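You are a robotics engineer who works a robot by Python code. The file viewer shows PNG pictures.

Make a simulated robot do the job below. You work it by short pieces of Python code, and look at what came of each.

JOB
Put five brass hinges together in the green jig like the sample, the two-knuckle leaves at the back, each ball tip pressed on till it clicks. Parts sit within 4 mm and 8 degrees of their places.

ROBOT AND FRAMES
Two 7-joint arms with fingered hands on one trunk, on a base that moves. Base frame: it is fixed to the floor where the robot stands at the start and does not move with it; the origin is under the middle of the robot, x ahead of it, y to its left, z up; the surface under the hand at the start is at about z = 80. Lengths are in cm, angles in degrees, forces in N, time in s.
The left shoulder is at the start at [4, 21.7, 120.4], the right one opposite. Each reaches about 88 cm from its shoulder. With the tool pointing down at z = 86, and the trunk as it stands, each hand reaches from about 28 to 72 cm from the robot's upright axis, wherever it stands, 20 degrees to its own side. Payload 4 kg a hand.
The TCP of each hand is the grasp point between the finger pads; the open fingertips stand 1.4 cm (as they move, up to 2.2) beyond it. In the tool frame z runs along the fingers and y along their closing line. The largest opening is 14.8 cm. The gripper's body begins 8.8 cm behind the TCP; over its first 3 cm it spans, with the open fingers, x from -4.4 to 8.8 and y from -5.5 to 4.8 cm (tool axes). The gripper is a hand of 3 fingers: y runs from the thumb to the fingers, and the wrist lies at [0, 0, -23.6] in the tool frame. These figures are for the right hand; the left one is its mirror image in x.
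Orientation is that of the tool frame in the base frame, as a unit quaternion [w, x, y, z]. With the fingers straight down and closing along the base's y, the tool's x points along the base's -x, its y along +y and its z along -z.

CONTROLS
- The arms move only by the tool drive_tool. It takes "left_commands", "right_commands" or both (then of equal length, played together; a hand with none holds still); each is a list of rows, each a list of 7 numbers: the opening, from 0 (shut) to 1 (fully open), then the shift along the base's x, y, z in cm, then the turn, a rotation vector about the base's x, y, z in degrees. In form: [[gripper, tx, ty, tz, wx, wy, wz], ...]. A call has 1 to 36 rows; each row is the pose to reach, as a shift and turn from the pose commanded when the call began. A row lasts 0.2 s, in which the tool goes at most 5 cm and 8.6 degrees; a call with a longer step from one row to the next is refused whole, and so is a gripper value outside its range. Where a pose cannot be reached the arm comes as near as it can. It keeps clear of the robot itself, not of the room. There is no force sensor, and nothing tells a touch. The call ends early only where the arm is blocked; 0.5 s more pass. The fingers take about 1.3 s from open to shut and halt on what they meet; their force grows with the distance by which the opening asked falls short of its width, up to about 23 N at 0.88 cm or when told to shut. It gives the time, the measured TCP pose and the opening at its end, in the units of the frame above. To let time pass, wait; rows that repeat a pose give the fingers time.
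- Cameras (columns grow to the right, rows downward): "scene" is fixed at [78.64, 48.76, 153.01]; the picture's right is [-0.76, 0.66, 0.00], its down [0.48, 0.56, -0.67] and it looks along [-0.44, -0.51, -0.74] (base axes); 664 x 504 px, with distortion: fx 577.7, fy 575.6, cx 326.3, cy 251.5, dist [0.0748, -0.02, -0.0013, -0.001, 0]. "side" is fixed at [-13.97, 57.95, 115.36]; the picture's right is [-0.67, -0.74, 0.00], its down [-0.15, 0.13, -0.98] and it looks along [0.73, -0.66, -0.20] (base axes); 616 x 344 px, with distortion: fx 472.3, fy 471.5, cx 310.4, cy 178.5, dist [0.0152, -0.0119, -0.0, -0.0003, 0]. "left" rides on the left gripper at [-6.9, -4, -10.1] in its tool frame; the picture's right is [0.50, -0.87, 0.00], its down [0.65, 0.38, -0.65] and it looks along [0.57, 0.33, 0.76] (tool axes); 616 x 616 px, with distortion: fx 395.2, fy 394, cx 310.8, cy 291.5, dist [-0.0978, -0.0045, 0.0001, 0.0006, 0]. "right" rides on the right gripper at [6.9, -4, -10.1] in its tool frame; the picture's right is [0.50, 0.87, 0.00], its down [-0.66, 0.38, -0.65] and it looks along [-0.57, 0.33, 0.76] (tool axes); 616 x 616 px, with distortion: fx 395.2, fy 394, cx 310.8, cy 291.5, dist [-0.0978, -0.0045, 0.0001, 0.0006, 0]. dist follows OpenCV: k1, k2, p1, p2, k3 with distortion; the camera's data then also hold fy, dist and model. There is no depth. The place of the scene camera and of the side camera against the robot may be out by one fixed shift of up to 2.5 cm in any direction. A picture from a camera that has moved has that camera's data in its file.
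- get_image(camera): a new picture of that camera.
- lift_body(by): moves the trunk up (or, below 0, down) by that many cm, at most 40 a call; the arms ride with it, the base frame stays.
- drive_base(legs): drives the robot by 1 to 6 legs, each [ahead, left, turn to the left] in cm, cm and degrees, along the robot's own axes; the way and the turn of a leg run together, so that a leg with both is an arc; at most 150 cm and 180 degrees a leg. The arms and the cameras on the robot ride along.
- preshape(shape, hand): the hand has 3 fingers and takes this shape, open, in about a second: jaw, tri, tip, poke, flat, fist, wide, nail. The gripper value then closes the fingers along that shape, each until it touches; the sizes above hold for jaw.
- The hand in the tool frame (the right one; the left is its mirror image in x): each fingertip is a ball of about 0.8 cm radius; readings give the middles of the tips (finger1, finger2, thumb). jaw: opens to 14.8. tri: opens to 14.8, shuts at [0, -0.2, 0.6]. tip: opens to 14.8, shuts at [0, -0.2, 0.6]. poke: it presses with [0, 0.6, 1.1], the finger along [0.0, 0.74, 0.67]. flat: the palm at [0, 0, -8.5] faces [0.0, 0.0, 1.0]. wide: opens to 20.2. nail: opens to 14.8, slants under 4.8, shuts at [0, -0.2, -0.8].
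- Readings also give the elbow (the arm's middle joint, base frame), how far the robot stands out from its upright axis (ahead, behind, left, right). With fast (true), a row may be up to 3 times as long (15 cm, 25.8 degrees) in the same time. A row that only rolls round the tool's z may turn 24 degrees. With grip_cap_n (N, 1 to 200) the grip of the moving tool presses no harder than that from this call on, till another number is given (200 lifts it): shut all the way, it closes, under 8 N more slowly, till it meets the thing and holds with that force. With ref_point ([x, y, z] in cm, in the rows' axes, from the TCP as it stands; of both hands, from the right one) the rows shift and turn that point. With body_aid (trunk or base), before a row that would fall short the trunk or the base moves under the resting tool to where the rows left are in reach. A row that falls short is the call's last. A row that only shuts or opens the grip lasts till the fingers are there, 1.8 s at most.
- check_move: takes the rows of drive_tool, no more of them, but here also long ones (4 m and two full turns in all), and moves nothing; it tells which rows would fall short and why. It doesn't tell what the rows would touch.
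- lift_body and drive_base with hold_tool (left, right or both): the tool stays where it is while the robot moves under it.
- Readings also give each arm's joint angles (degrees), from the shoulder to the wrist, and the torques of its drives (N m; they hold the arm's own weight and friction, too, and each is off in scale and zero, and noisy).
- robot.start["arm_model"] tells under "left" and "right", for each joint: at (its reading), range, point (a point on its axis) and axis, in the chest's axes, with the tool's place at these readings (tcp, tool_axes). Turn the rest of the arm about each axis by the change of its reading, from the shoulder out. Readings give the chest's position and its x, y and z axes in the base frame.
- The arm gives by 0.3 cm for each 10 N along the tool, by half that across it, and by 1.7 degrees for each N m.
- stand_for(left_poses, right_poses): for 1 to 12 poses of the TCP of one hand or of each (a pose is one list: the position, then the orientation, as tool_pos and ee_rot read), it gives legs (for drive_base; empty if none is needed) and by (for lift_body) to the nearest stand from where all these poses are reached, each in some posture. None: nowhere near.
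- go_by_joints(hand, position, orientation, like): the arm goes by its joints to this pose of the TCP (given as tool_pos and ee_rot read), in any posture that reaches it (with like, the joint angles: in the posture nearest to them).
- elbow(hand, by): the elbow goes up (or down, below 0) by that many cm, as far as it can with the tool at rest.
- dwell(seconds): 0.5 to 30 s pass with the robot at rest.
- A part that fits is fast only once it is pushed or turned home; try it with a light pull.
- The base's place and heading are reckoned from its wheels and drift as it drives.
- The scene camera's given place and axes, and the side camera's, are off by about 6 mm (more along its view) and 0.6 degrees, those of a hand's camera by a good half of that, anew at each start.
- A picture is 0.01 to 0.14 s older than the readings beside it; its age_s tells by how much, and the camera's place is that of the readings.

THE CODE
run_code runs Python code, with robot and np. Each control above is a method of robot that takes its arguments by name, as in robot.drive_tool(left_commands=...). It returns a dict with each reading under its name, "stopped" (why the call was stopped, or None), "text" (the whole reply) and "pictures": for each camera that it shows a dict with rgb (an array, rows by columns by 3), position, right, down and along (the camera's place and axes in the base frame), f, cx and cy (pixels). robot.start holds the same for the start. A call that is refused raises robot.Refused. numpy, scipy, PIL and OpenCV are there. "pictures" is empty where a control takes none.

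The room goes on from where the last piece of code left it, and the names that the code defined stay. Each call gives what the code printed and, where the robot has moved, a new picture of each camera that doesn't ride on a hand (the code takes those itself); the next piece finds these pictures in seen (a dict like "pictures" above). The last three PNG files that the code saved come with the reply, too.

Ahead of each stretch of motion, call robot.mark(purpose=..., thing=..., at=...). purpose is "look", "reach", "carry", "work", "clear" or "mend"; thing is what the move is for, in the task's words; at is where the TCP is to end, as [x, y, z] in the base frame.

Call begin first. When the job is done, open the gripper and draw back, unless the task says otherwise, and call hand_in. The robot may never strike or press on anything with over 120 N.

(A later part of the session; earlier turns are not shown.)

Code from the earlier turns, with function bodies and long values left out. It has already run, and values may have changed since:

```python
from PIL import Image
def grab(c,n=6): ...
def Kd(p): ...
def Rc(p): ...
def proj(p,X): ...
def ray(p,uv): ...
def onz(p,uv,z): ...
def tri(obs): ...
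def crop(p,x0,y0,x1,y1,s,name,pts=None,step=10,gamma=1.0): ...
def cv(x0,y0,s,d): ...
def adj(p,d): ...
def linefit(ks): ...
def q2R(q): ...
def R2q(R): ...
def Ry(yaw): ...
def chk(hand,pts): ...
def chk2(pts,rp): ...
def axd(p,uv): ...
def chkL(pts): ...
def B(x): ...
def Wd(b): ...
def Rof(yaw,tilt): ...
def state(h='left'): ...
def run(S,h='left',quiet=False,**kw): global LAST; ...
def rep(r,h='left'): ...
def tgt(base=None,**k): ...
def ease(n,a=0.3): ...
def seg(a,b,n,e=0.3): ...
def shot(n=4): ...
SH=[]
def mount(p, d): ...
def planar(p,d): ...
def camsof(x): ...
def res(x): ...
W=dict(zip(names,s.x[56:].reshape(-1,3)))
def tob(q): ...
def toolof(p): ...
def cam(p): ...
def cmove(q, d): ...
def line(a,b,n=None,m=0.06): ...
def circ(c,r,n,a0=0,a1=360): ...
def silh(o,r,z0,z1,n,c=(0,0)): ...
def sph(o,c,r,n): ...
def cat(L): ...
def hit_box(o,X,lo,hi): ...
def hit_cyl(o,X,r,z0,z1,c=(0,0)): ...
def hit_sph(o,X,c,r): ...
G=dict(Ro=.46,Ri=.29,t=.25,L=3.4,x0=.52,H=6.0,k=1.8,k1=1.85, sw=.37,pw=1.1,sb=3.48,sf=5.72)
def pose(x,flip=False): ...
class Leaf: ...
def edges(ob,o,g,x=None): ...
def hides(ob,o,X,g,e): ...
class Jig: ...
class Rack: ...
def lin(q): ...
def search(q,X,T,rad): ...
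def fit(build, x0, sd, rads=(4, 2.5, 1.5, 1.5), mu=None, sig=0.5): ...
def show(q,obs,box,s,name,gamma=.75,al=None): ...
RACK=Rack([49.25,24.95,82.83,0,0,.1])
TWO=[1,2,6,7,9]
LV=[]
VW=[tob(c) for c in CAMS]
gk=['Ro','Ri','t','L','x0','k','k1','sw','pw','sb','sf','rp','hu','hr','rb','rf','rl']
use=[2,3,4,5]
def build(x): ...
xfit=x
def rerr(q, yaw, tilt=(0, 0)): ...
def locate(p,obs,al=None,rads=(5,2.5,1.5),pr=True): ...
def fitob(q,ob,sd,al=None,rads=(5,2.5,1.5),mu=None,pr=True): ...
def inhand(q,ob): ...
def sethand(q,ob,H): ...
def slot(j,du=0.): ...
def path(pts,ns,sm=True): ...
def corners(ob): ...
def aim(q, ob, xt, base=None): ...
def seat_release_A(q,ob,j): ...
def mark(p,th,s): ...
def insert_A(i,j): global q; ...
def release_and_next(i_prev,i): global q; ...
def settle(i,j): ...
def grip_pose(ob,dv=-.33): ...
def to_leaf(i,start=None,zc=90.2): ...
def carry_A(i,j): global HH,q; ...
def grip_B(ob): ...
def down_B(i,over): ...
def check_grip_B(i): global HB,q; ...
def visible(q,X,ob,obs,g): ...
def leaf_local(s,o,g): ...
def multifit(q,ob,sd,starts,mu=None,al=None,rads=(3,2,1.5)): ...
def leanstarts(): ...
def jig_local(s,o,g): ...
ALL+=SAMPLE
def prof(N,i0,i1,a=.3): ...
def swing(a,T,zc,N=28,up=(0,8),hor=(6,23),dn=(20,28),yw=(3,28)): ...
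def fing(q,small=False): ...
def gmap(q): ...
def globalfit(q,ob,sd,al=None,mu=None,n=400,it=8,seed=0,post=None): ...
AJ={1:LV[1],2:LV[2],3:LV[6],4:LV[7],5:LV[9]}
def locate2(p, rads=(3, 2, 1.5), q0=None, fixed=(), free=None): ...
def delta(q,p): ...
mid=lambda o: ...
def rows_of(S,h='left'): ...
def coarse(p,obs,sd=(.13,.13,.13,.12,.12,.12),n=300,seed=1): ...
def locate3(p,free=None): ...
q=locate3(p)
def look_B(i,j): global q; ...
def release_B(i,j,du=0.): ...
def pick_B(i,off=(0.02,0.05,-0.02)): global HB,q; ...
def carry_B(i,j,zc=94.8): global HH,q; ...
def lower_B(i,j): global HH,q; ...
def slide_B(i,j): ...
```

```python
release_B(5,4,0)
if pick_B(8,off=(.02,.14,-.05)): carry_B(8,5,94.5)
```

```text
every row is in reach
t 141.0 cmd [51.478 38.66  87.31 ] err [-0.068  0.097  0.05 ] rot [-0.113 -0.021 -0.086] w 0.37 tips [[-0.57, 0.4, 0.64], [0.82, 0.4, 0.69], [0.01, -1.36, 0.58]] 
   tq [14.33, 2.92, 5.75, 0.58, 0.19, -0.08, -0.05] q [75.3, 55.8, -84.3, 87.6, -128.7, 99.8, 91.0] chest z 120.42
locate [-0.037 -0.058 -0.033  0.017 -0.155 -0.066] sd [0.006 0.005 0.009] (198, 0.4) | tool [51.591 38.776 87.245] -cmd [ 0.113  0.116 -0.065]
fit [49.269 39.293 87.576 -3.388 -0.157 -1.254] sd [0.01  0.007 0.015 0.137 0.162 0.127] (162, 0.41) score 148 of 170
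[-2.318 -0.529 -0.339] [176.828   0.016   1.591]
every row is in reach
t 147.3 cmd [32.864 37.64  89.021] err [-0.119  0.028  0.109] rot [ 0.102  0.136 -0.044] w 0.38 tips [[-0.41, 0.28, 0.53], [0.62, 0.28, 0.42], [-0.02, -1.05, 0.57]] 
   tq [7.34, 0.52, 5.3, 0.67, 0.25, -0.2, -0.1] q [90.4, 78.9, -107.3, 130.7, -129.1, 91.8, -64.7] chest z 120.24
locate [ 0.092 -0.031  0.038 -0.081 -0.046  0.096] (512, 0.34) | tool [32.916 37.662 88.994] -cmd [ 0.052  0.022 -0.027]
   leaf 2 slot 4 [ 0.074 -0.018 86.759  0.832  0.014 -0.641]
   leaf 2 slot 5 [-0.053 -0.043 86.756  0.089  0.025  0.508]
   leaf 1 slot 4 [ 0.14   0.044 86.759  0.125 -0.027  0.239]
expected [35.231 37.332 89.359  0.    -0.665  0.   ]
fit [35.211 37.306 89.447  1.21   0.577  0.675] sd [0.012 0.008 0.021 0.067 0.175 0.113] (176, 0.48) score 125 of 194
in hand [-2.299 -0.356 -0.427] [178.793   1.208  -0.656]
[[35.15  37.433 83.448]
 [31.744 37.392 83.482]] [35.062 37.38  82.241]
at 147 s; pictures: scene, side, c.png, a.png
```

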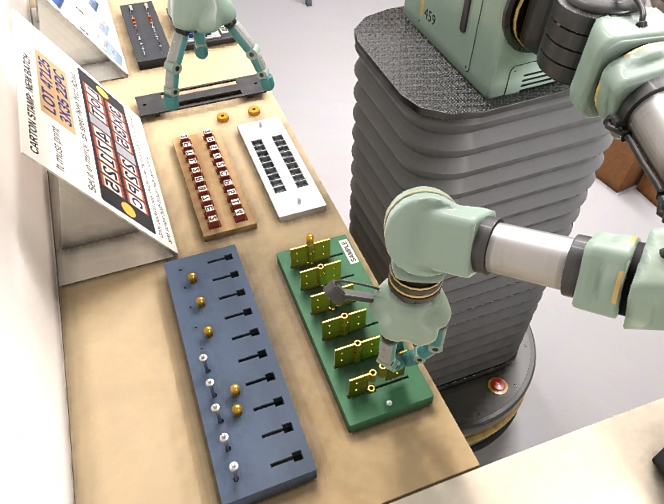

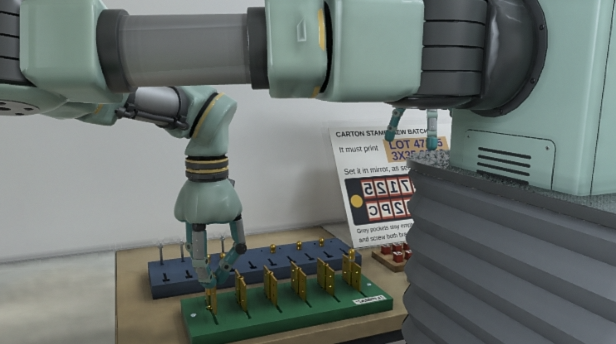

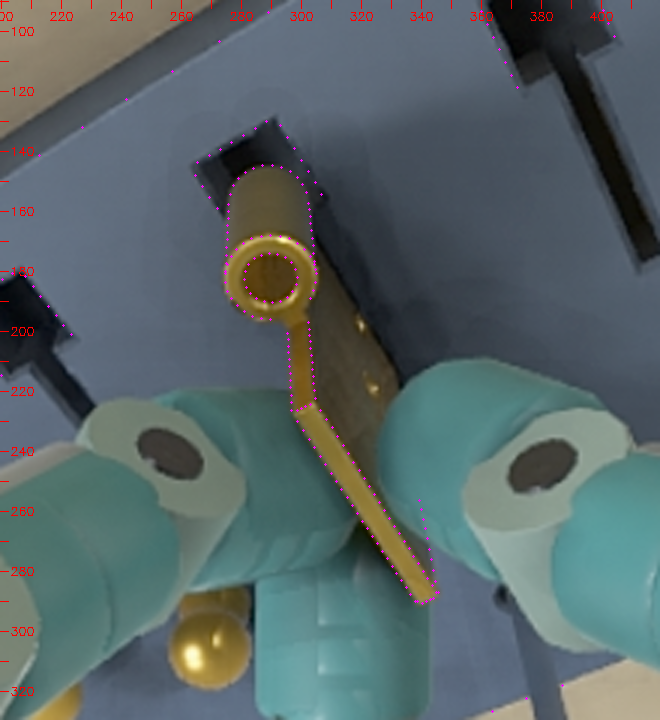

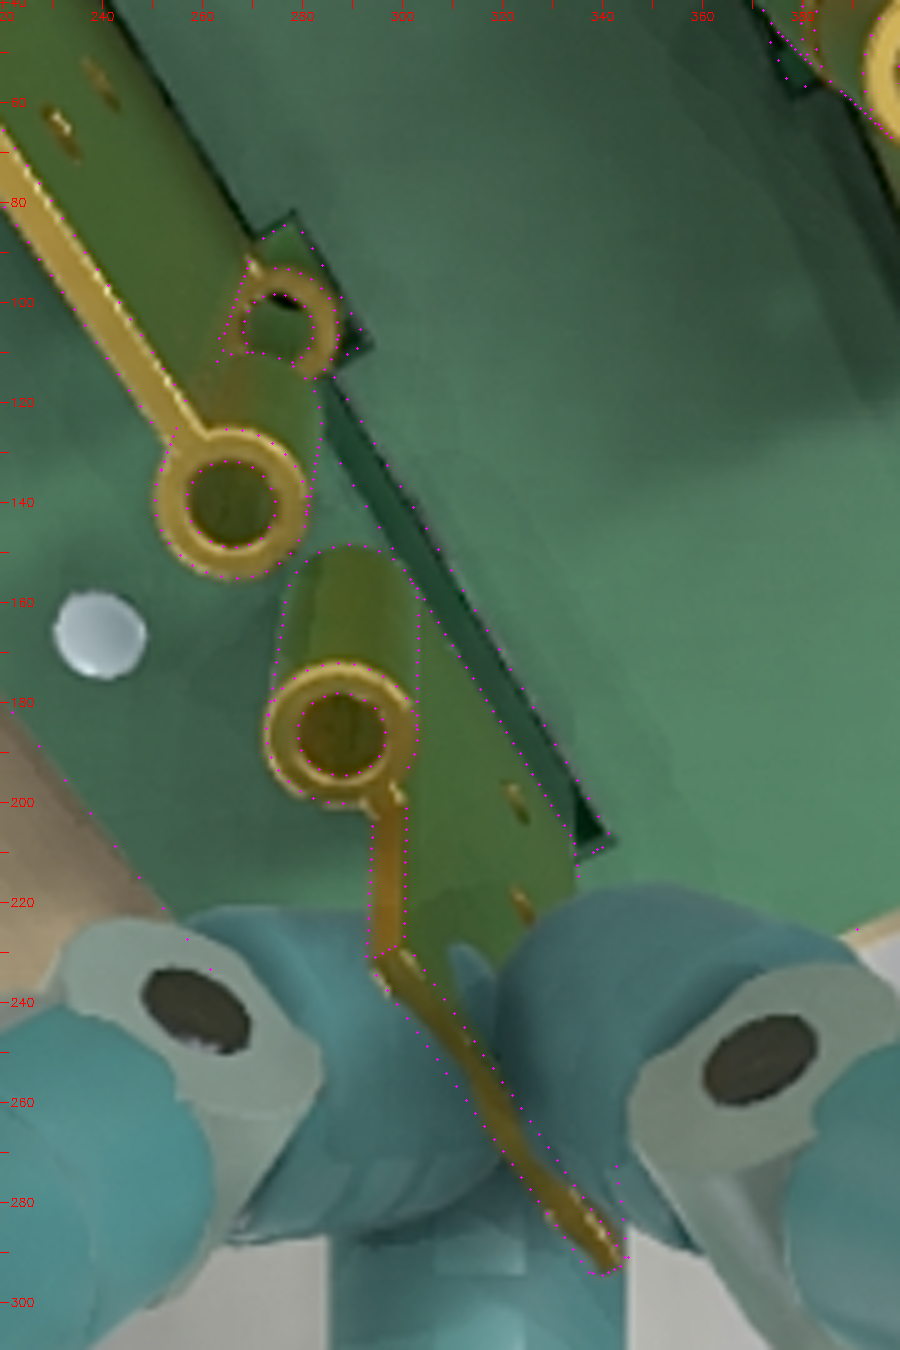

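```python
if lower_B(8,5): d=slide_B(8,5)
```

```text
t 149.3 cmd [32.789 37.71  86.244] err [-0.127  0.152  0.096] rot [-0.225  0.206 -0.067] w 0.38 tips [[-0.41, 0.28, 0.53], [0.62, 0.28, 0.42], [-0.02, -1.05, 0.57]] 
   tq [7.16, 0.54, 4.99, 1.62, 0.13, -0.21, 0.01] q [86.0, 78.9, -108.2, 128.8, -129.7, 85.0, -63.4] chest z 120.25
locate [-0.017 -0.146  0.128 -0.11   0.001 -0.009] (380, 0.42) | tool [32.86  37.755 86.236] -cmd [ 0.071  0.045 -0.008]
   leaf 2 slot 5 [-0.074 -0.05  86.747  0.088 -0.019  0.755]
   leaf 1 slot 4 [ 0.127  0.035 86.757  0.138 -0.017  0.182]
expected [35.146 37.39  86.72  -0.28   0.052  0.131]
fit [35.137 37.396 86.718 -0.36   0.251  0.239] sd [0.012 0.009 0.019 0.182 0.199 0.179] (131, 0.51) score 100 of 148
in hand [-2.29  -0.35  -0.426] [178.87    1.405  -0.768] off the slot [ 0.025  0.016 -0.022]
t 150.7 cmd [34.395 37.699 86.244] err [-0.184  0.012  0.206] rot [-0.246  0.32   0.045] w 0.39 tips [[-0.41, 0.28, 0.53], [0.62, 0.28, 0.42], [-0.02, -1.05, 0.57]] 
   tq [8.46, 0.26, 5.28, 0.82, 0.06, -0.27, 0.0] q [86.1, 77.0, -107.5, 126.1, -128.4, 85.0, -64.4] chest z 120.24
locate [ 0.11  -0.195  0.119  0.052 -0.177 -0.057] (480, 0.42) | tool [34.331 37.687 86.236] -cmd [-0.064 -0.012 -0.009]
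   leaf 2 slot 4 [ 0.046 -0.033 86.76   1.311  0.018 -0.422]
   leaf 2 slot 5 [-0.09  -0.056 86.747 -0.366  0.018  0.606]
   leaf 1 slot 4 [ 0.111  0.029 86.757  0.198 -0.033  0.143]
B - A at the middle knuckle [ 0.025 -0.002 -0.029]
at 151 s; pictures: scene, side, c.png, a.png, b.png
```

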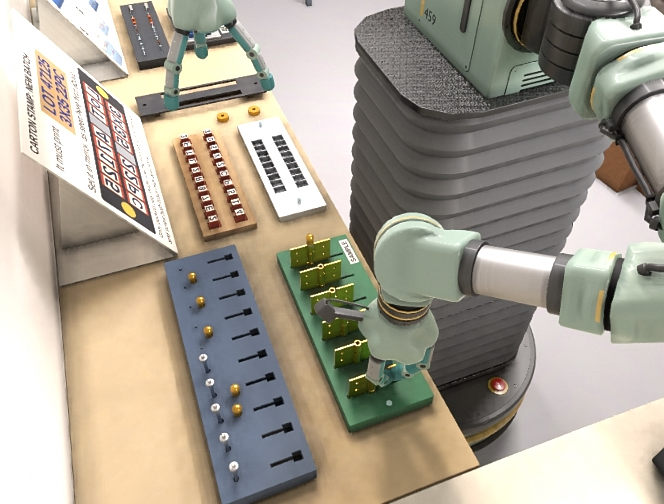

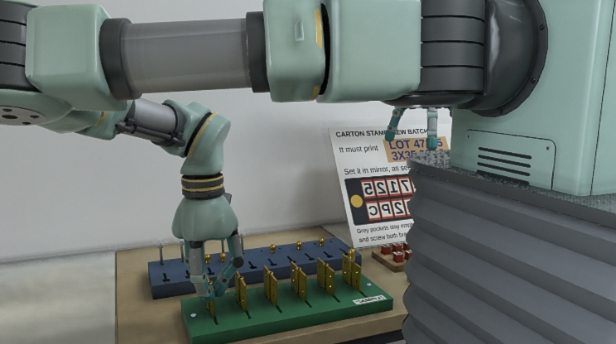

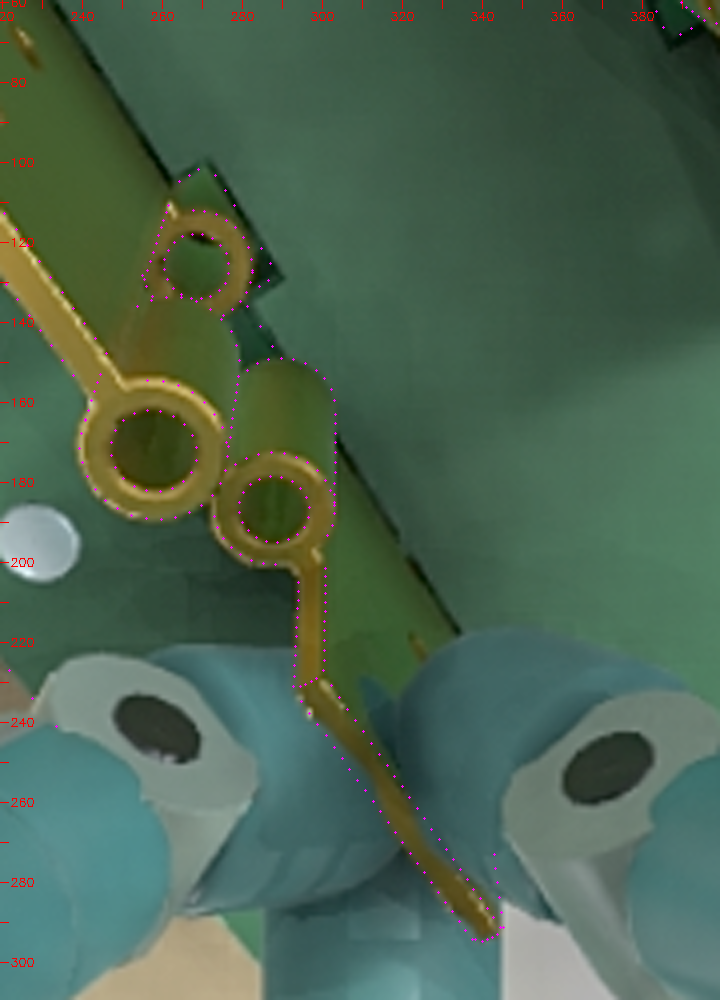

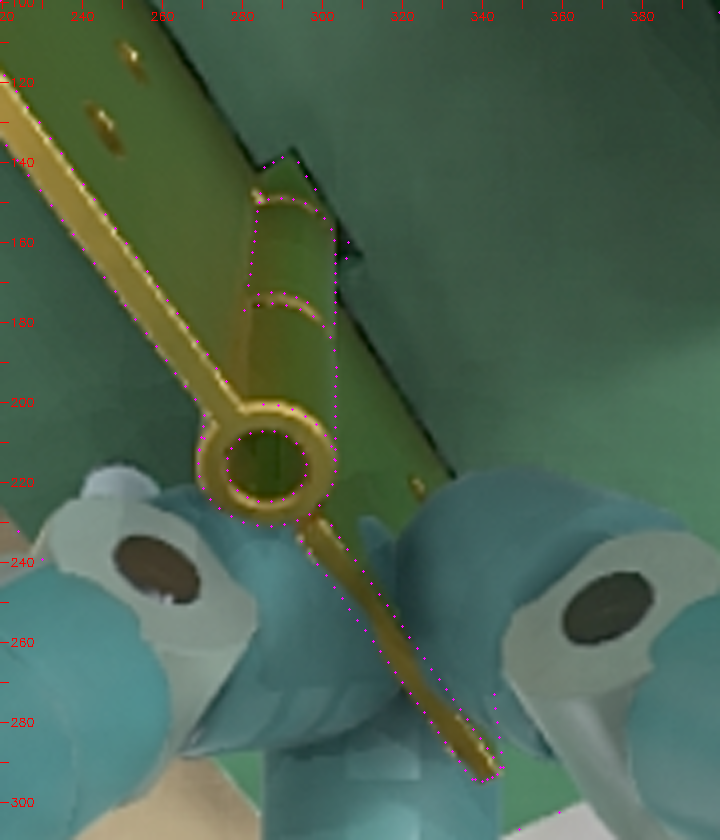

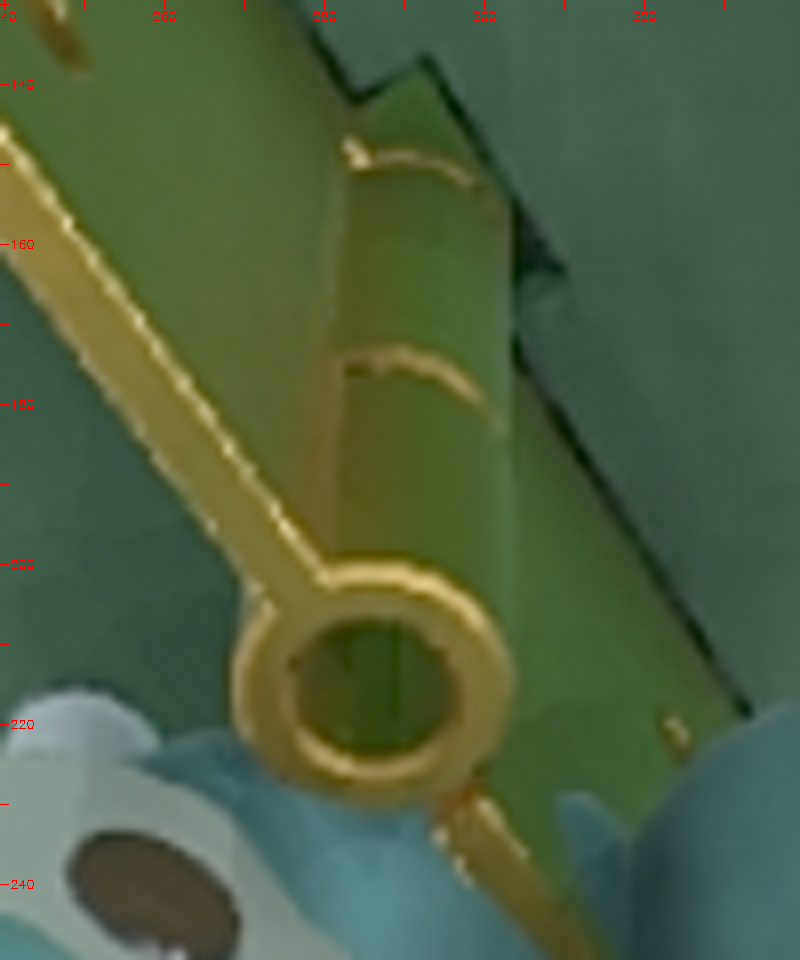

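```python
G.update(ps=.225,pc=.5,pt=.28,pu=.2,ph=.6,pl=5.5, br=.6,bn=.45,bh=1.2)
class Pin:
    # origin: middle of the collar's top face
    flip=False
    def __init__(s,x): s.x=np.array(x,float)
    def local(s,o,g):
        a=np.degrees(np.arctan2(o[1],o[0]))
        E=[circ([0,0,0],g['pc'],28),circ([0,0,-g['pt']],g['pc'],12,a-80,a+80),circ([0,0,g['ph']],g['pu'],8,a+100,a+260)]
        E+=silh(o,g['pu'],0,g['ph'],5)+silh(o,g['pc'],-g['pt']-.07,.07,2)+silh(o,g['ps'],-g['pl']+.3,-g['pt'],40)
        return cat(E)
    def occl(s,o,X,g,e): return hit_cyl(o,X,g['pc']+e,-g['pt']-e,e)|hit_cyl(o,X,g['pu']+e,0,g['ph']+e)|hit_cyl(o,X,g['ps']+e,-g['pl'],0)
class Ball:
    # origin: the ball's centre
    flip=False
    def __init__(s,x): s.x=np.array(x,float)
    def local(s,o,g):
        a=np.degrees(np.arctan2(o[1],o[0]))
        return cat([sph(o,[0,0,0],g['br'],40),circ([0,0,-g['bh']],g['bn'],16,a-85,a+85)]+silh(o,g['bn'],-g['bh']-.05,-.3,8))
    def occl(s,o,X,g,e): return hit_sph(o,X,[0,0,0],g['br']+e)|hit_cyl(o,X,g['bn']+e,-g['bh']-e,0)
PN=[]
for i in range(5):
    h=B(W['H%d'%i])+[.05,-.04,0]; t=B(W['P%d'%i])+[.04,-.04,0]
    PN.append(Pin([t[0],t[1],86.6,-np.degrees((t[1]-h[1])/3.8),np.degrees((t[0]-h[0])/3.8),0]))
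BL=[Ball([*(B(W['B%d'%i])[:2]+[.04,-.04]),83.95,0,0,0]) for i in range(5)]
for n,p in enumerate(SH): print(n,p['cmd'][:4].round(1),'q_' in p,end=' | ')
q1=SH[1]['q_']; a=show(q1,[RACK]+PN+BL,(340,270,430,380),9,'a.png'); b=show(q1,[RACK]+PN+BL,(170,295,270,395),9,'b.png')
c=crop(q1,340,270,430,380,9,None,gamma=.8); d=crop(q1,170,295,270,405,9,None,gamma=.8); Image.fromarray(np.hstack([c,d])).save('c.png')
```

```text
0 [ 51.6  42.2  91.5 159.6] False | 1 [ 51.3  42.5  87.3 160.1] True | 2 [ 51.4  42.5  87.3 160.1] True | 3 [ 38.9  37.   89.1 160.1] True | 4 [ 38.8  37.1  86.3 160.6] True | 5 [ 39.8  36.8  89.4 160.6] True | 6 [ 51.4  34.6  87.2 160.2] True | 7 [ 38.9  32.1  88.8 160.6] True | 8 [ 38.8  32.   86.2 160.3] True | 9 [ 51.4  30.6  87.2 160.2] True | 10 [ 38.9  27.1  88.8 160.6] True | 11 [ 38.9  27.   86.  160.6] True | 12 [ 51.5  14.6  87.2 160. ] True | 13 [ 38.9  22.   88.7 160.6] True | 14 [ 38.9  22.   86.1 162.2] True | 15 [ 51.5  10.6  87.2 160. ] True | 16 [ 38.9  16.8  88.7 160.6] True | 17 [ 38.8  17.1  86.2 162. ] True | 18 [ 51.6   6.6  87.3 160. ] True | 19 [ 51.6   6.6  87.3 160. ] True | 20 [ 32.8  17.9  89.  -19.8] True | 21 [ 33.   17.9  86.4 -23.7] True | 22 [ 34.5  17.9  86.3 -23.7] True | 23 [ 34.6  17.9  86.3 -23.7] True | 24 [ 34.5  17.9  86.3 -23.7] True | 25 [ 34.3  17.9  89.6 -23.7] True | 26 [ 51.5  18.3  87.3 160. ] True | 27 [ 32.8  22.7  88.9 -20.1] True | 28 [ 32.9  22.6  86.2 -21.1] True | 29 [ 34.5  22.6  86.2 -21.1] True | 30 [ 51.5  22.7  87.3 160. ] True | 31 [ 32.9  27.6  88.9 -20.4] True | 32 [ 32.8  27.6  86.2 -21.4] True | 33 [ 34.5  27.6  86.2 -21.4] True | 34 [ 51.5  26.3  87.3 160. ] True | 35 [ 33.1  32.6  88.9 -20.4] True | 36 [ 33.   32.6  86.3 -19.6] True | 37 [ 34.6  32.6  86.3 -19.6] True | 38 [ 51.5  38.7  87.3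 160. ] True | 39 [ 32.9  37.6  89.  -20.4] True | 40 [ 32.8  37.7  86.2 -20.8] True | 41 [ 34.4  37.7  86.2 -20.8] True |
at 151 s; pictures: a.png, b.png, c.png
```

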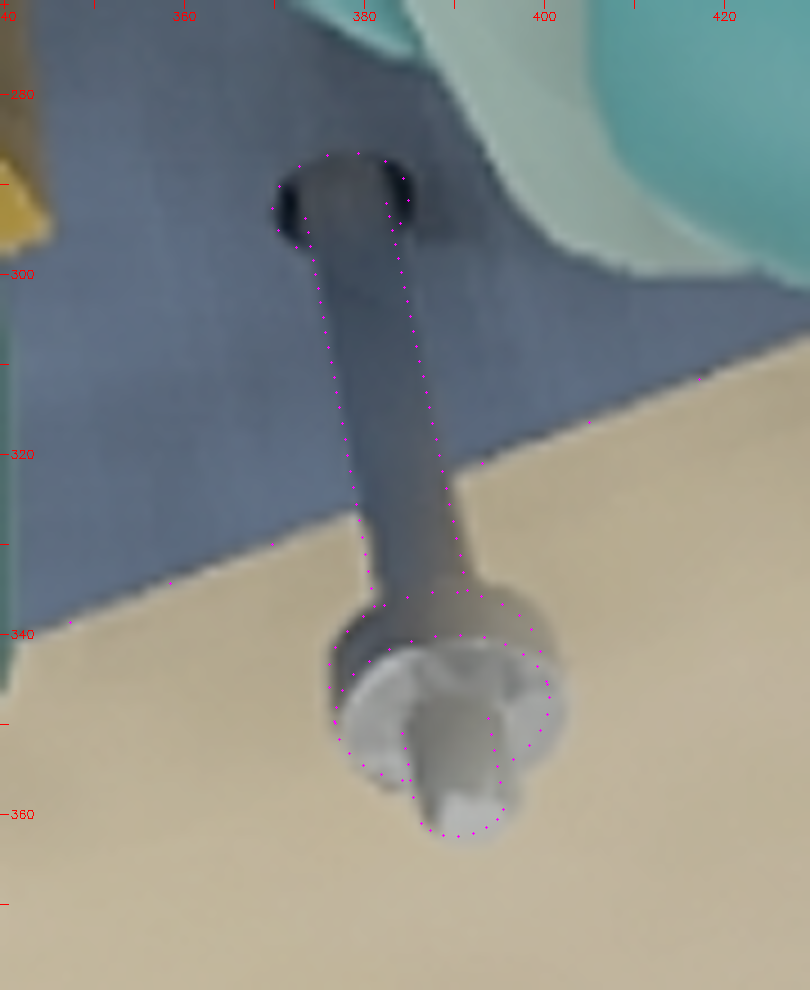

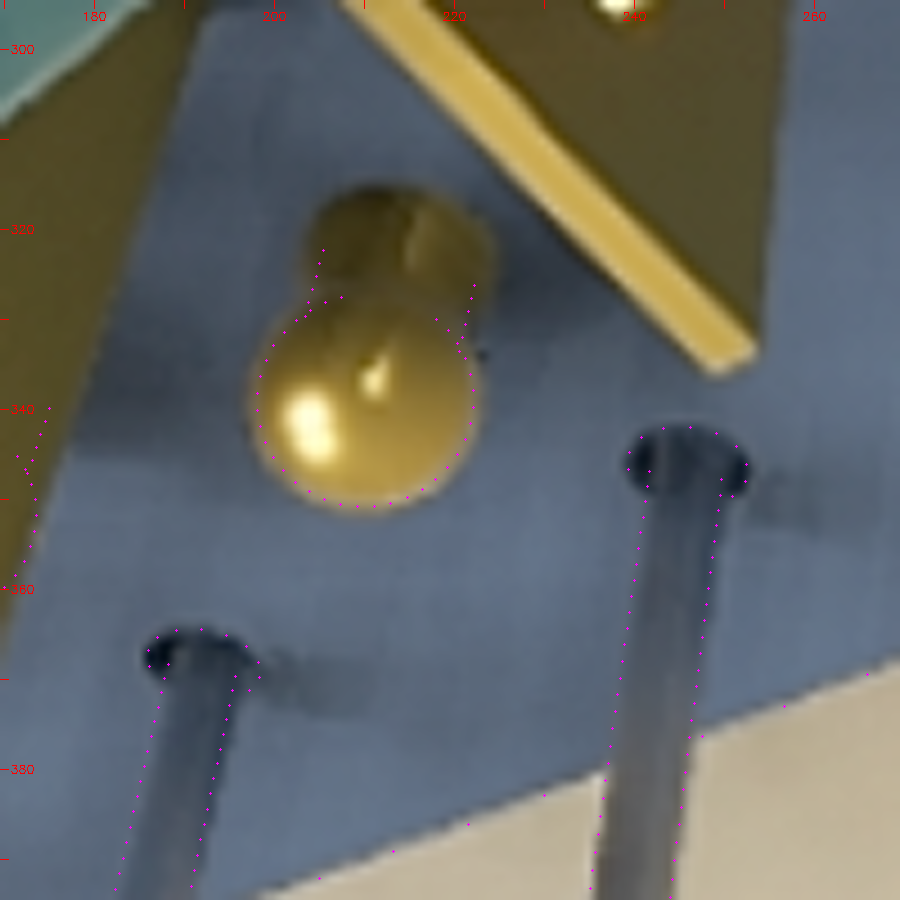

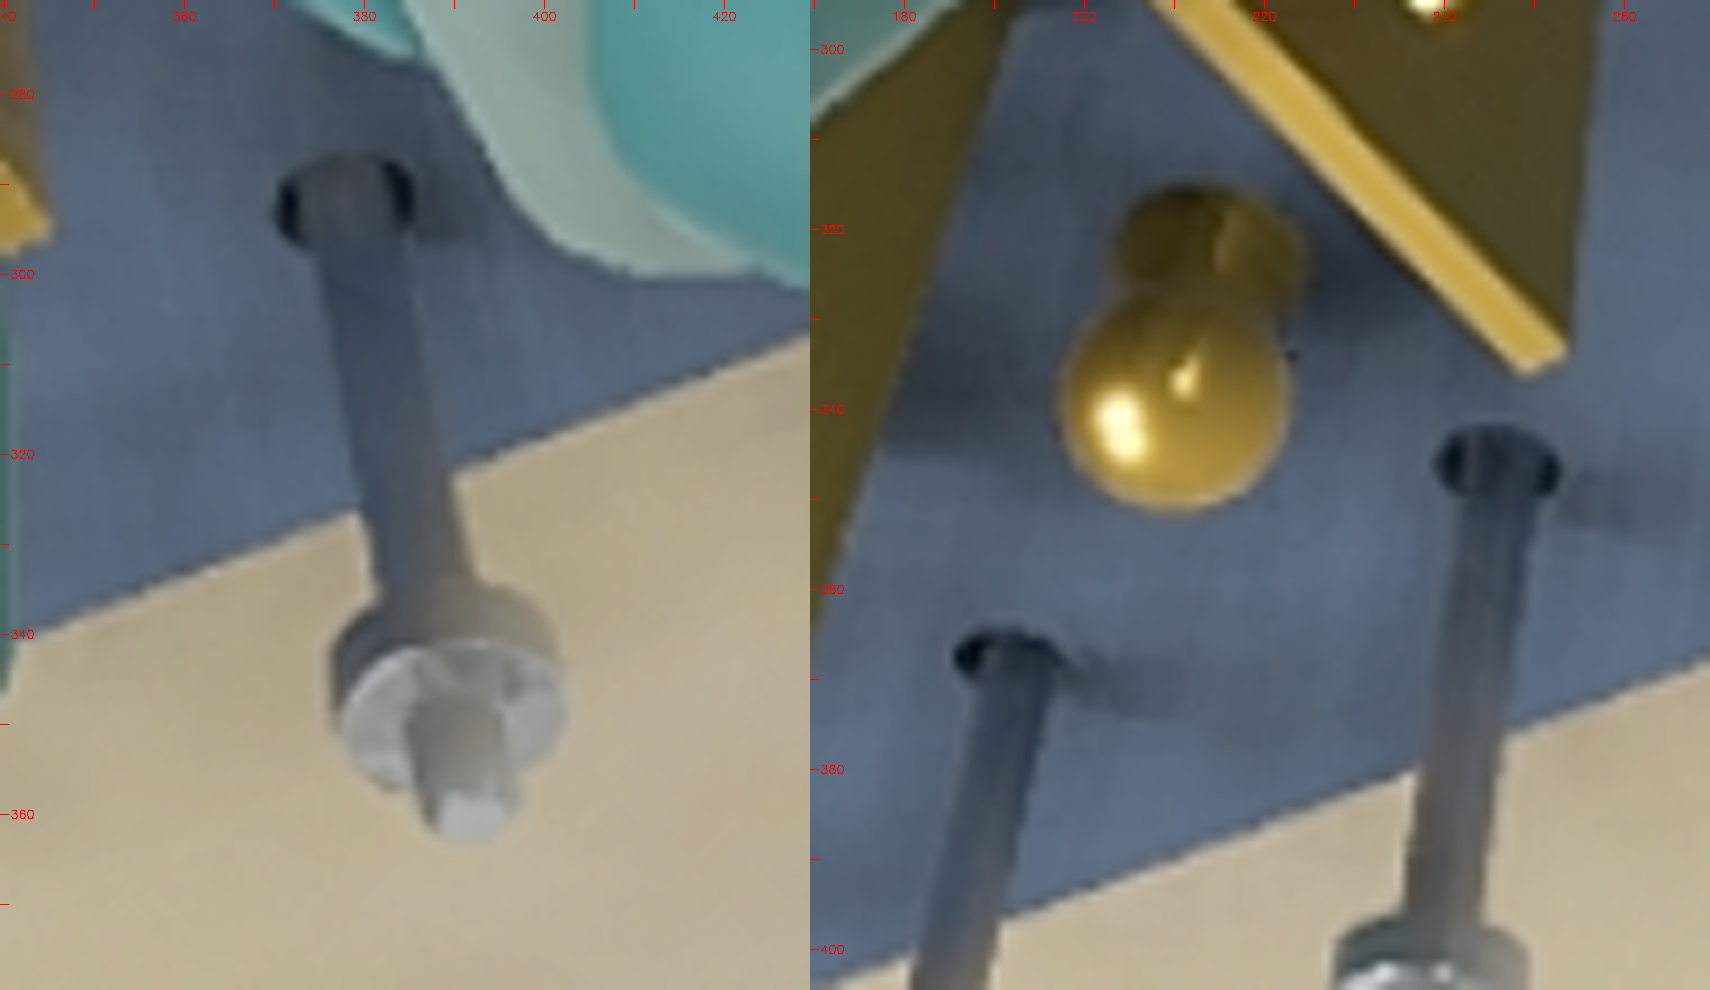

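```python
G.update(pc=.53,pt=.35,pu=.22,ph=.55,br=.64,bn=.55,bh=1.15)
OLD=[Leaf(2 if i in TWO else 1,xfit[len(gk)+24+6*(i+2):][:6]) for i in range(10)]
QV=[cmove(VW[j],xfit[len(gk)+6*n:][:6]) for n,j in enumerate(use)][1:]
QV+=[SH[n]['q_'] for n in (1,3,6,7,9,10,12,15,18,26,30,34,38)]
def nvis(c,ob,al):
    X,T=edges(ob,c['position'],G); return visible(c,X,ob,al,G).sum()
al=[RACK]+OLD+PN+BL
pk=['ps','pc','pt','pu','ph']; res_=[]
for i,ob in enumerate(PN):
    qs=[c for c in QV if nvis(c,ob,al)>40]
    def b(x):
        g={**G,**dict(zip(pk,x[6:]))}; return [(c,ob,x[:6],g,al) for c in qs]
    x,e,st=fit(b,np.r_[ob.x,[G[k] for k in pk]],[.1,.1,.1,2,2,.001]+[.04]*5,rads=(3,2,1.5)); ob.x=x[:6]; res_.append(x[6:]); print(i,len(qs),x,e[:3],st)
G.update(zip(pk,np.mean(res_,0)))
bk=['br','bn','bh']; res_=[]
G['bh']=1.1
for i,ob in enumerate(BL):
    qs=[c for c in QV if nvis(c,ob,[o for o in al if o is not RACK])>25]
    def b(x):
        g={**G,**dict(zip(bk,x[6:]))}; return [(c,ob,x[:6],g,[o for o in al if o is not RACK]) for c in qs]
    x,e,st=fit(b,np.r_[ob.x,[G[k] for k in bk]],[.1,.1,.1,.01,.01,.001]+[.05]*3,rads=(3,2,1.5)); ob.x=x[:6]; res_.append(x[6:]); print(i,len(qs),x,e[:3],st)
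G.update(zip(bk,np.mean(res_,0))); print({k:round(float(G[k]),3) for k in pk+bk})
im=[crop(SH[n]['q_'],*bx,8,None,gamma=.7) for n,bx in [(3,(340,370,440,480)),(16,(0,0,100,110))]]
Image.fromarray(im[0]).save('a.png')
Image.fromarray(SH[16]['rgb']).resize((1232,1232),Image.LANCZOS).save('b.png')
```

```text
0 7 [57.264 27.134 86.701 -1.69   0.378  0.     0.235  0.533  0.363  0.234  0.505] [0.005 0.002 0.005] (585, 0.33)
1 9 [57.227 31.125 86.682 -1.482  0.105  0.     0.233  0.535  0.354  0.236  0.399] [0.003 0.002 0.004] (873, 0.36)
2 7 [57.346 34.882 86.688  0.912  1.499 -0.     0.231  0.539  0.344  0.234  0.379] [0.004 0.003 0.005] (666, 0.4)
3 4 [57.253 39.121 86.669 -1.786  0.422 -0.     0.233  0.534  0.375  0.237  0.573] [0.005 0.003 0.007] (347, 0.39)
4 4 [57.004 43.019 86.672 -0.55  -1.922 -0.     0.234  0.53   0.365  0.233  0.559] [0.005 0.003 0.007] (365, 0.35)
0 2 [55.81   9.95  83.968 -0.     0.     0.     0.623  0.559  1.158] [0.011 0.008 0.015] (91, 0.31)
1 2 [55.689 15.293 83.871  0.     0.     0.     0.645  0.576  1.19 ] [0.029 0.015 0.039] (127, 0.41)
2 5 [55.716 20.998 83.958  0.     0.     0.     0.628  0.559  1.181] [0.007 0.004 0.01 ] (194, 0.46)
3 6 [54.316 31.679 83.975 -0.     0.    -0.     0.639  0.572  1.16 ] [0.006 0.003 0.009] (266, 0.33)
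4 5 [54.797 34.618 83.982 -0.     0.     0.     0.637  0.563  1.159] [0.004 0.003 0.008] (256, 0.35)
{'ps': 0.233, 'pc': 0.534, 'pt': 0.36, 'pu': 0.235, 'ph': 0.483, 'br': 0.634, 'bn': 0.566, 'bh': 1.17}
at 151 s; pictures: a.png, b.png
```

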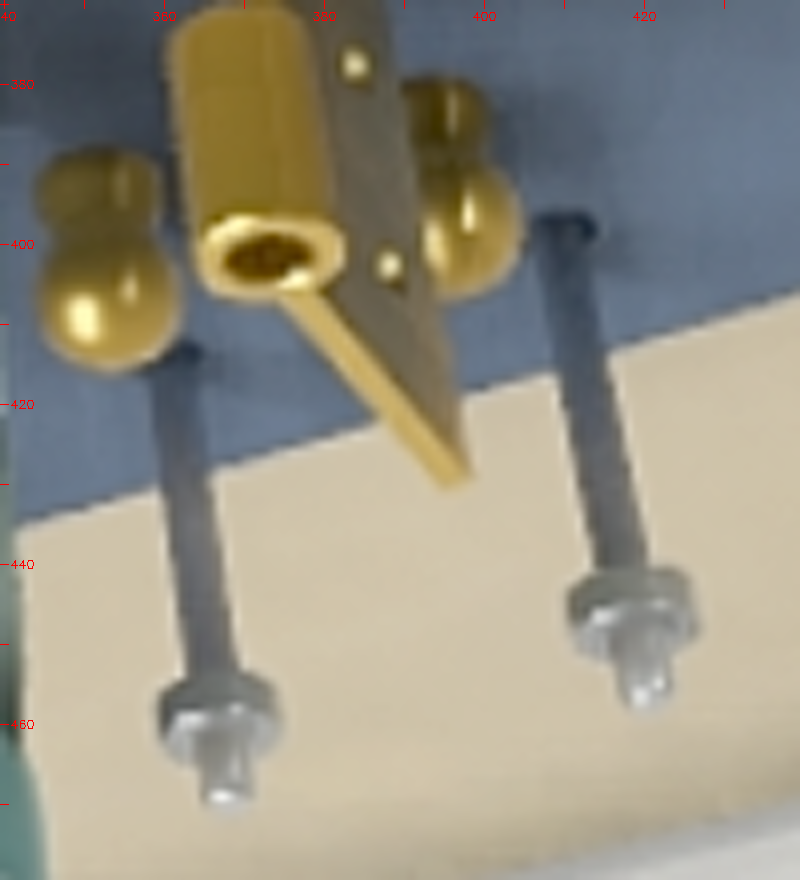

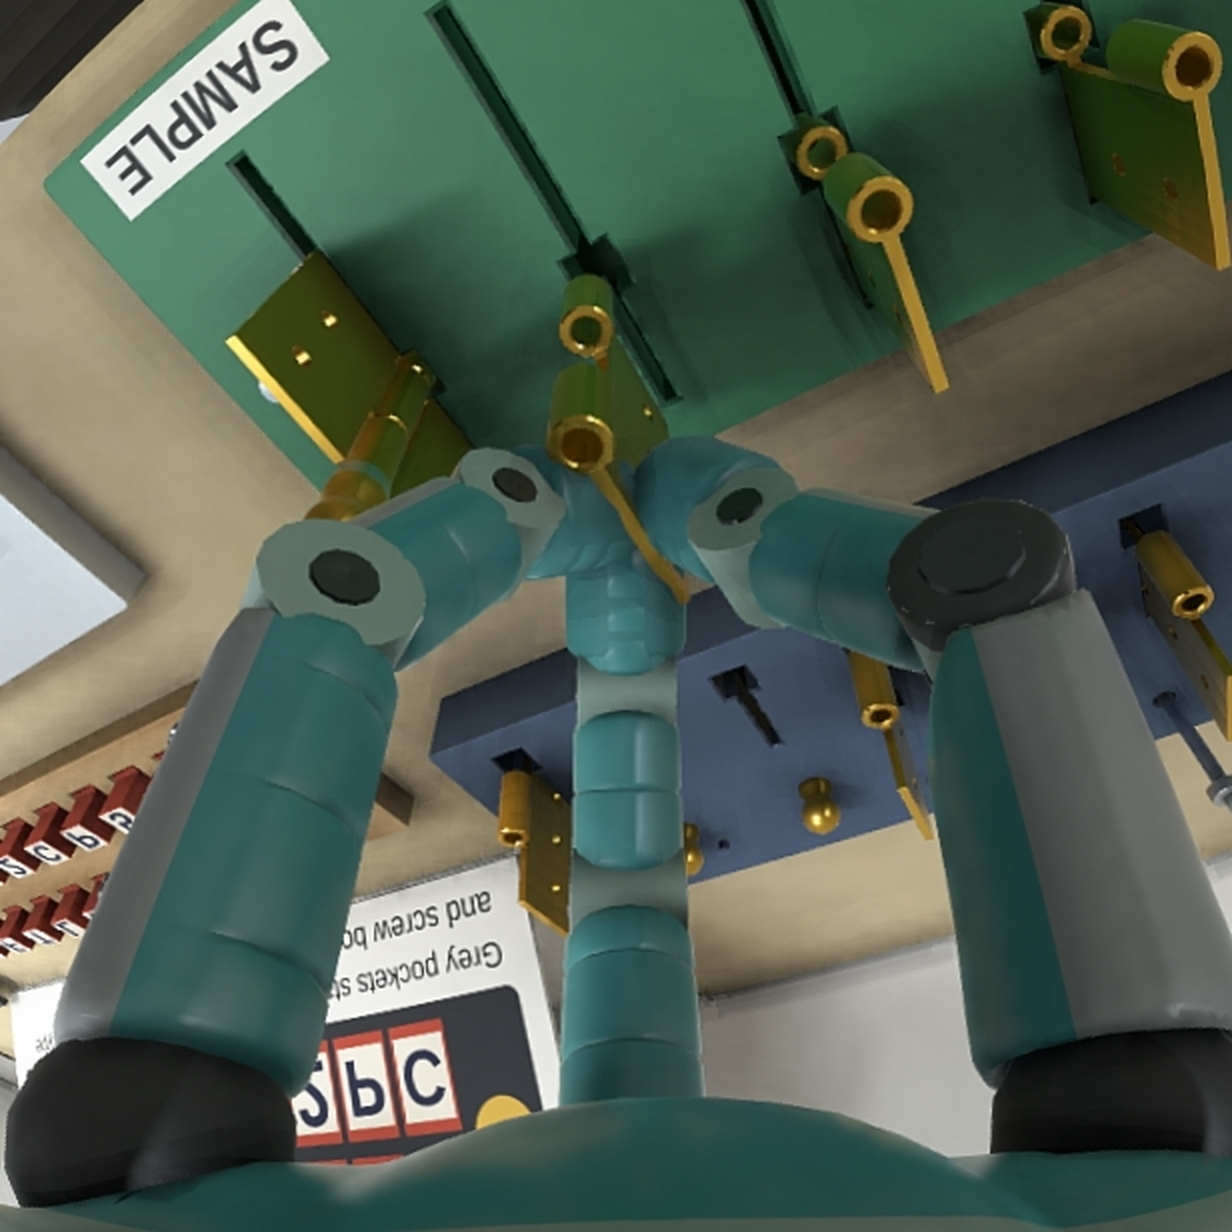

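```python
G['ph']=.57; ALL+=PN+BL
release_B(8,5,0)
YP=69.65
def reach_pin(i,off=(0.03,.08,-.03),N=16):
    ob=PN[i]; g=np.r_[np.array([ob.x[0],ob.x[1],86.98])-off,YP+.4,0,0,2.5/14.8]; over=tgt(g,z=89.8); a=state()
    S=swing(a,over,91.5,N=N,up=(0,4),hor=(1,N-1),dn=(N-6,N),yw=(1,N))+[tgt(g,dz=1.7),tgt(g,dz=.7),tgt(g,dz=.15),g]
    c=robot.check_move(left_commands=rows_of(S))['text']; print(c.split('\n')[0])
    if not c.startswith('every'): return
    mark("reach","pin",g); run(S)
reach_pin(4)
p=shot(); q=locate(p,[RACK],rads=(8,5,2.5,1.5)); globalfit(q,PN[4],[.06,.06,.02,.7,.7,.001]); print(inhand(q,PN[4])[0])
show(q,ALL,(200,120,420,340),5,'a.png'); show(q,ALL,(0,0,616,616),2,'b.png')
```

```text
every row is in reach
t 157.5 cmd [56.974 42.939 87.01 ] err [-0.06  -0.039  0.03 ] rot [-0.348  0.101 -0.413] w 2.52 tips [[-1.84, 0.97, 0.6], [1.8, 1.02, 0.64], [-0.01, -2.04, 0.61]] 
   tq [16.12, 1.6, 5.38, 0.22, 0.19, -0.04, -0.01] q [81.5, 49.2, -93.7, 65.6, -118.8, 93.6, -11.9] chest z 120.57
locate [ 0.267 -0.037 -0.107  0.    -0.021  0.038] sd [0.008 0.007 0.015] (264, 0.29) | tool [57.125 42.974 86.913] -cmd [ 0.151  0.035 -0.097]
fit [57.012 43.025 86.669 -0.462 -1.729 -0.   ] sd [0.008 0.013 0.019 0.526 0.333 0.001] (99, 0.34) score 86 of 107
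[-0.052  0.112  0.245]
at 158 s; pictures: scene, side, a.png, b.png
```

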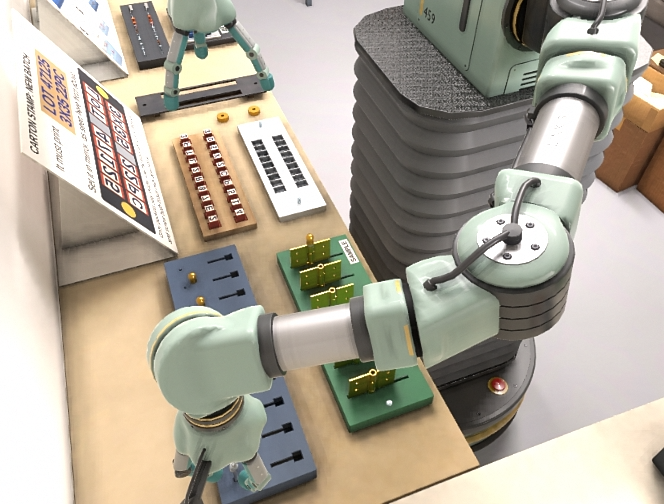

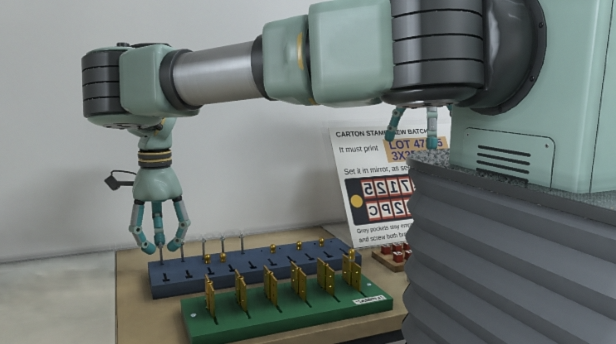

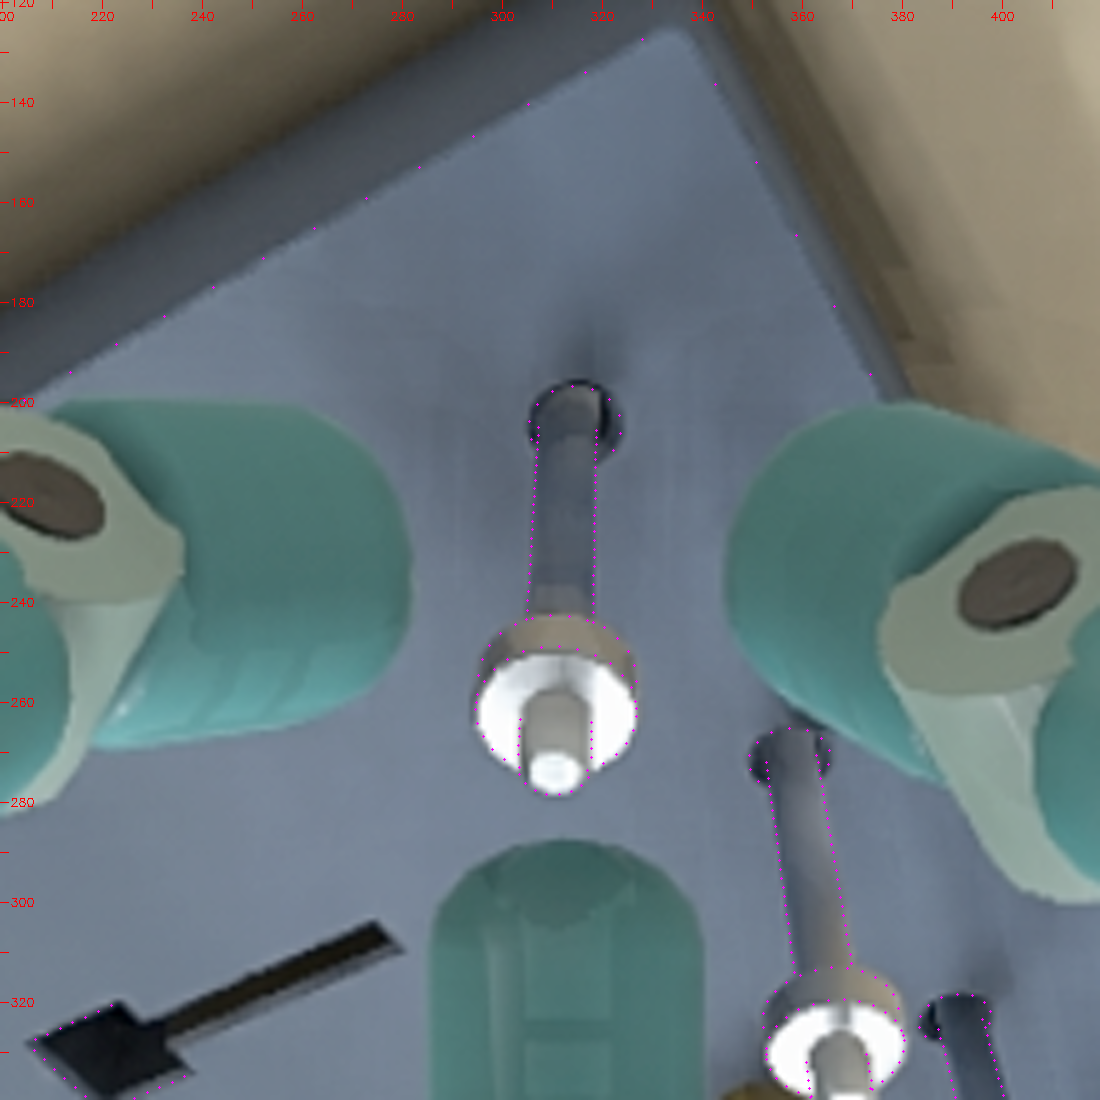

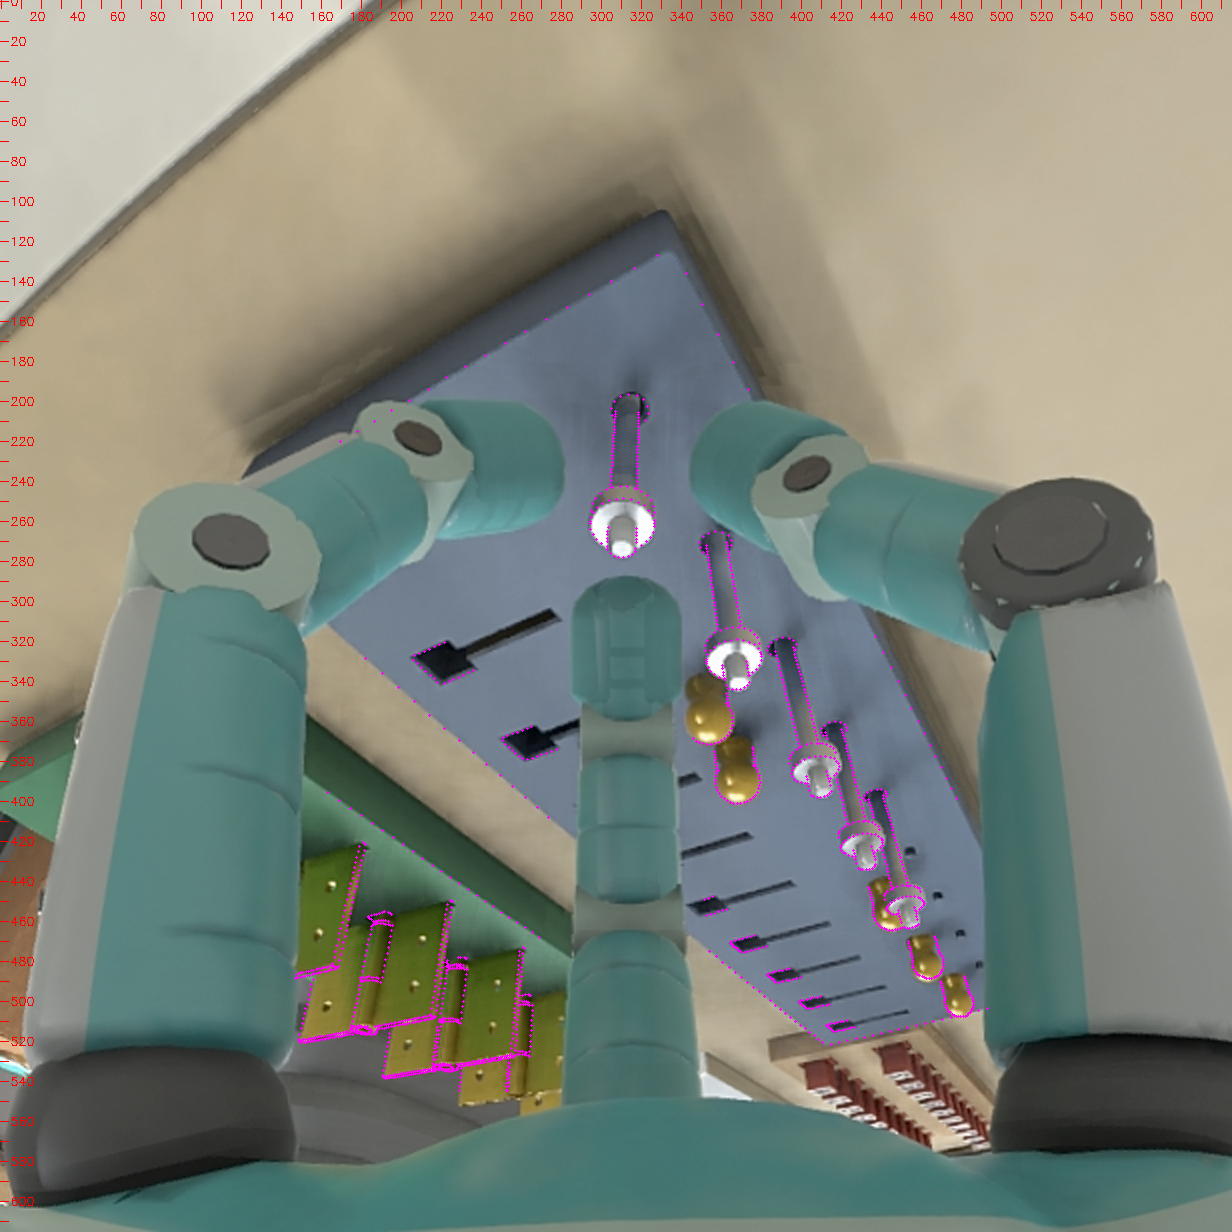

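```python
mark("reach","pin",state()); run([tgt(g=0),tgt(g=0)],grip_cap_n=10)
p=shot(); q=locate(p,[RACK],rads=(8,5,2.5,1.5)); globalfit(q,PN[4],[.12,.12,.1,2,2,.001]); HP=inhand(q,PN[4]); print(HP[0],HP[1].apply([0,0,-1]))
show(q,ALL,(240,160,390,330),7,'a.png')
```

```text
t 159.1 cmd [56.974 42.939 87.01 ] err [-0.079 -0.046  0.08 ] rot [-0.348  0.101 -0.413] w 0.85 tips [[-0.98, 0.54, 0.5], [0.98, 0.6, 0.48], [-0.05, -0.88, 0.44]] 
   tq [16.63, 1.86, 5.37, 0.31, 0.16, -0.1, -0.02] q [81.6, 49.2, -93.7, 65.6, -118.8, 93.7, -11.9] chest z 120.57
locate [ 0.264 -0.039 -0.115 -0.009 -0.008  0.028] sd [0.008 0.006 0.016] (228, 0.26) | tool [57.107 42.969 86.958] -cmd [ 0.133  0.031 -0.052]
fit [56.86  42.951 86.727 -0.647 -2.989  0.   ] sd [0.03  0.051 0.071 1.016 0.688 0.001] (47, 0.4) score 43 of 81
[0.017 0.246 0.231] [ 0.007 -0.055  0.998]
at 159 s; pictures: scene, side, a.png
```

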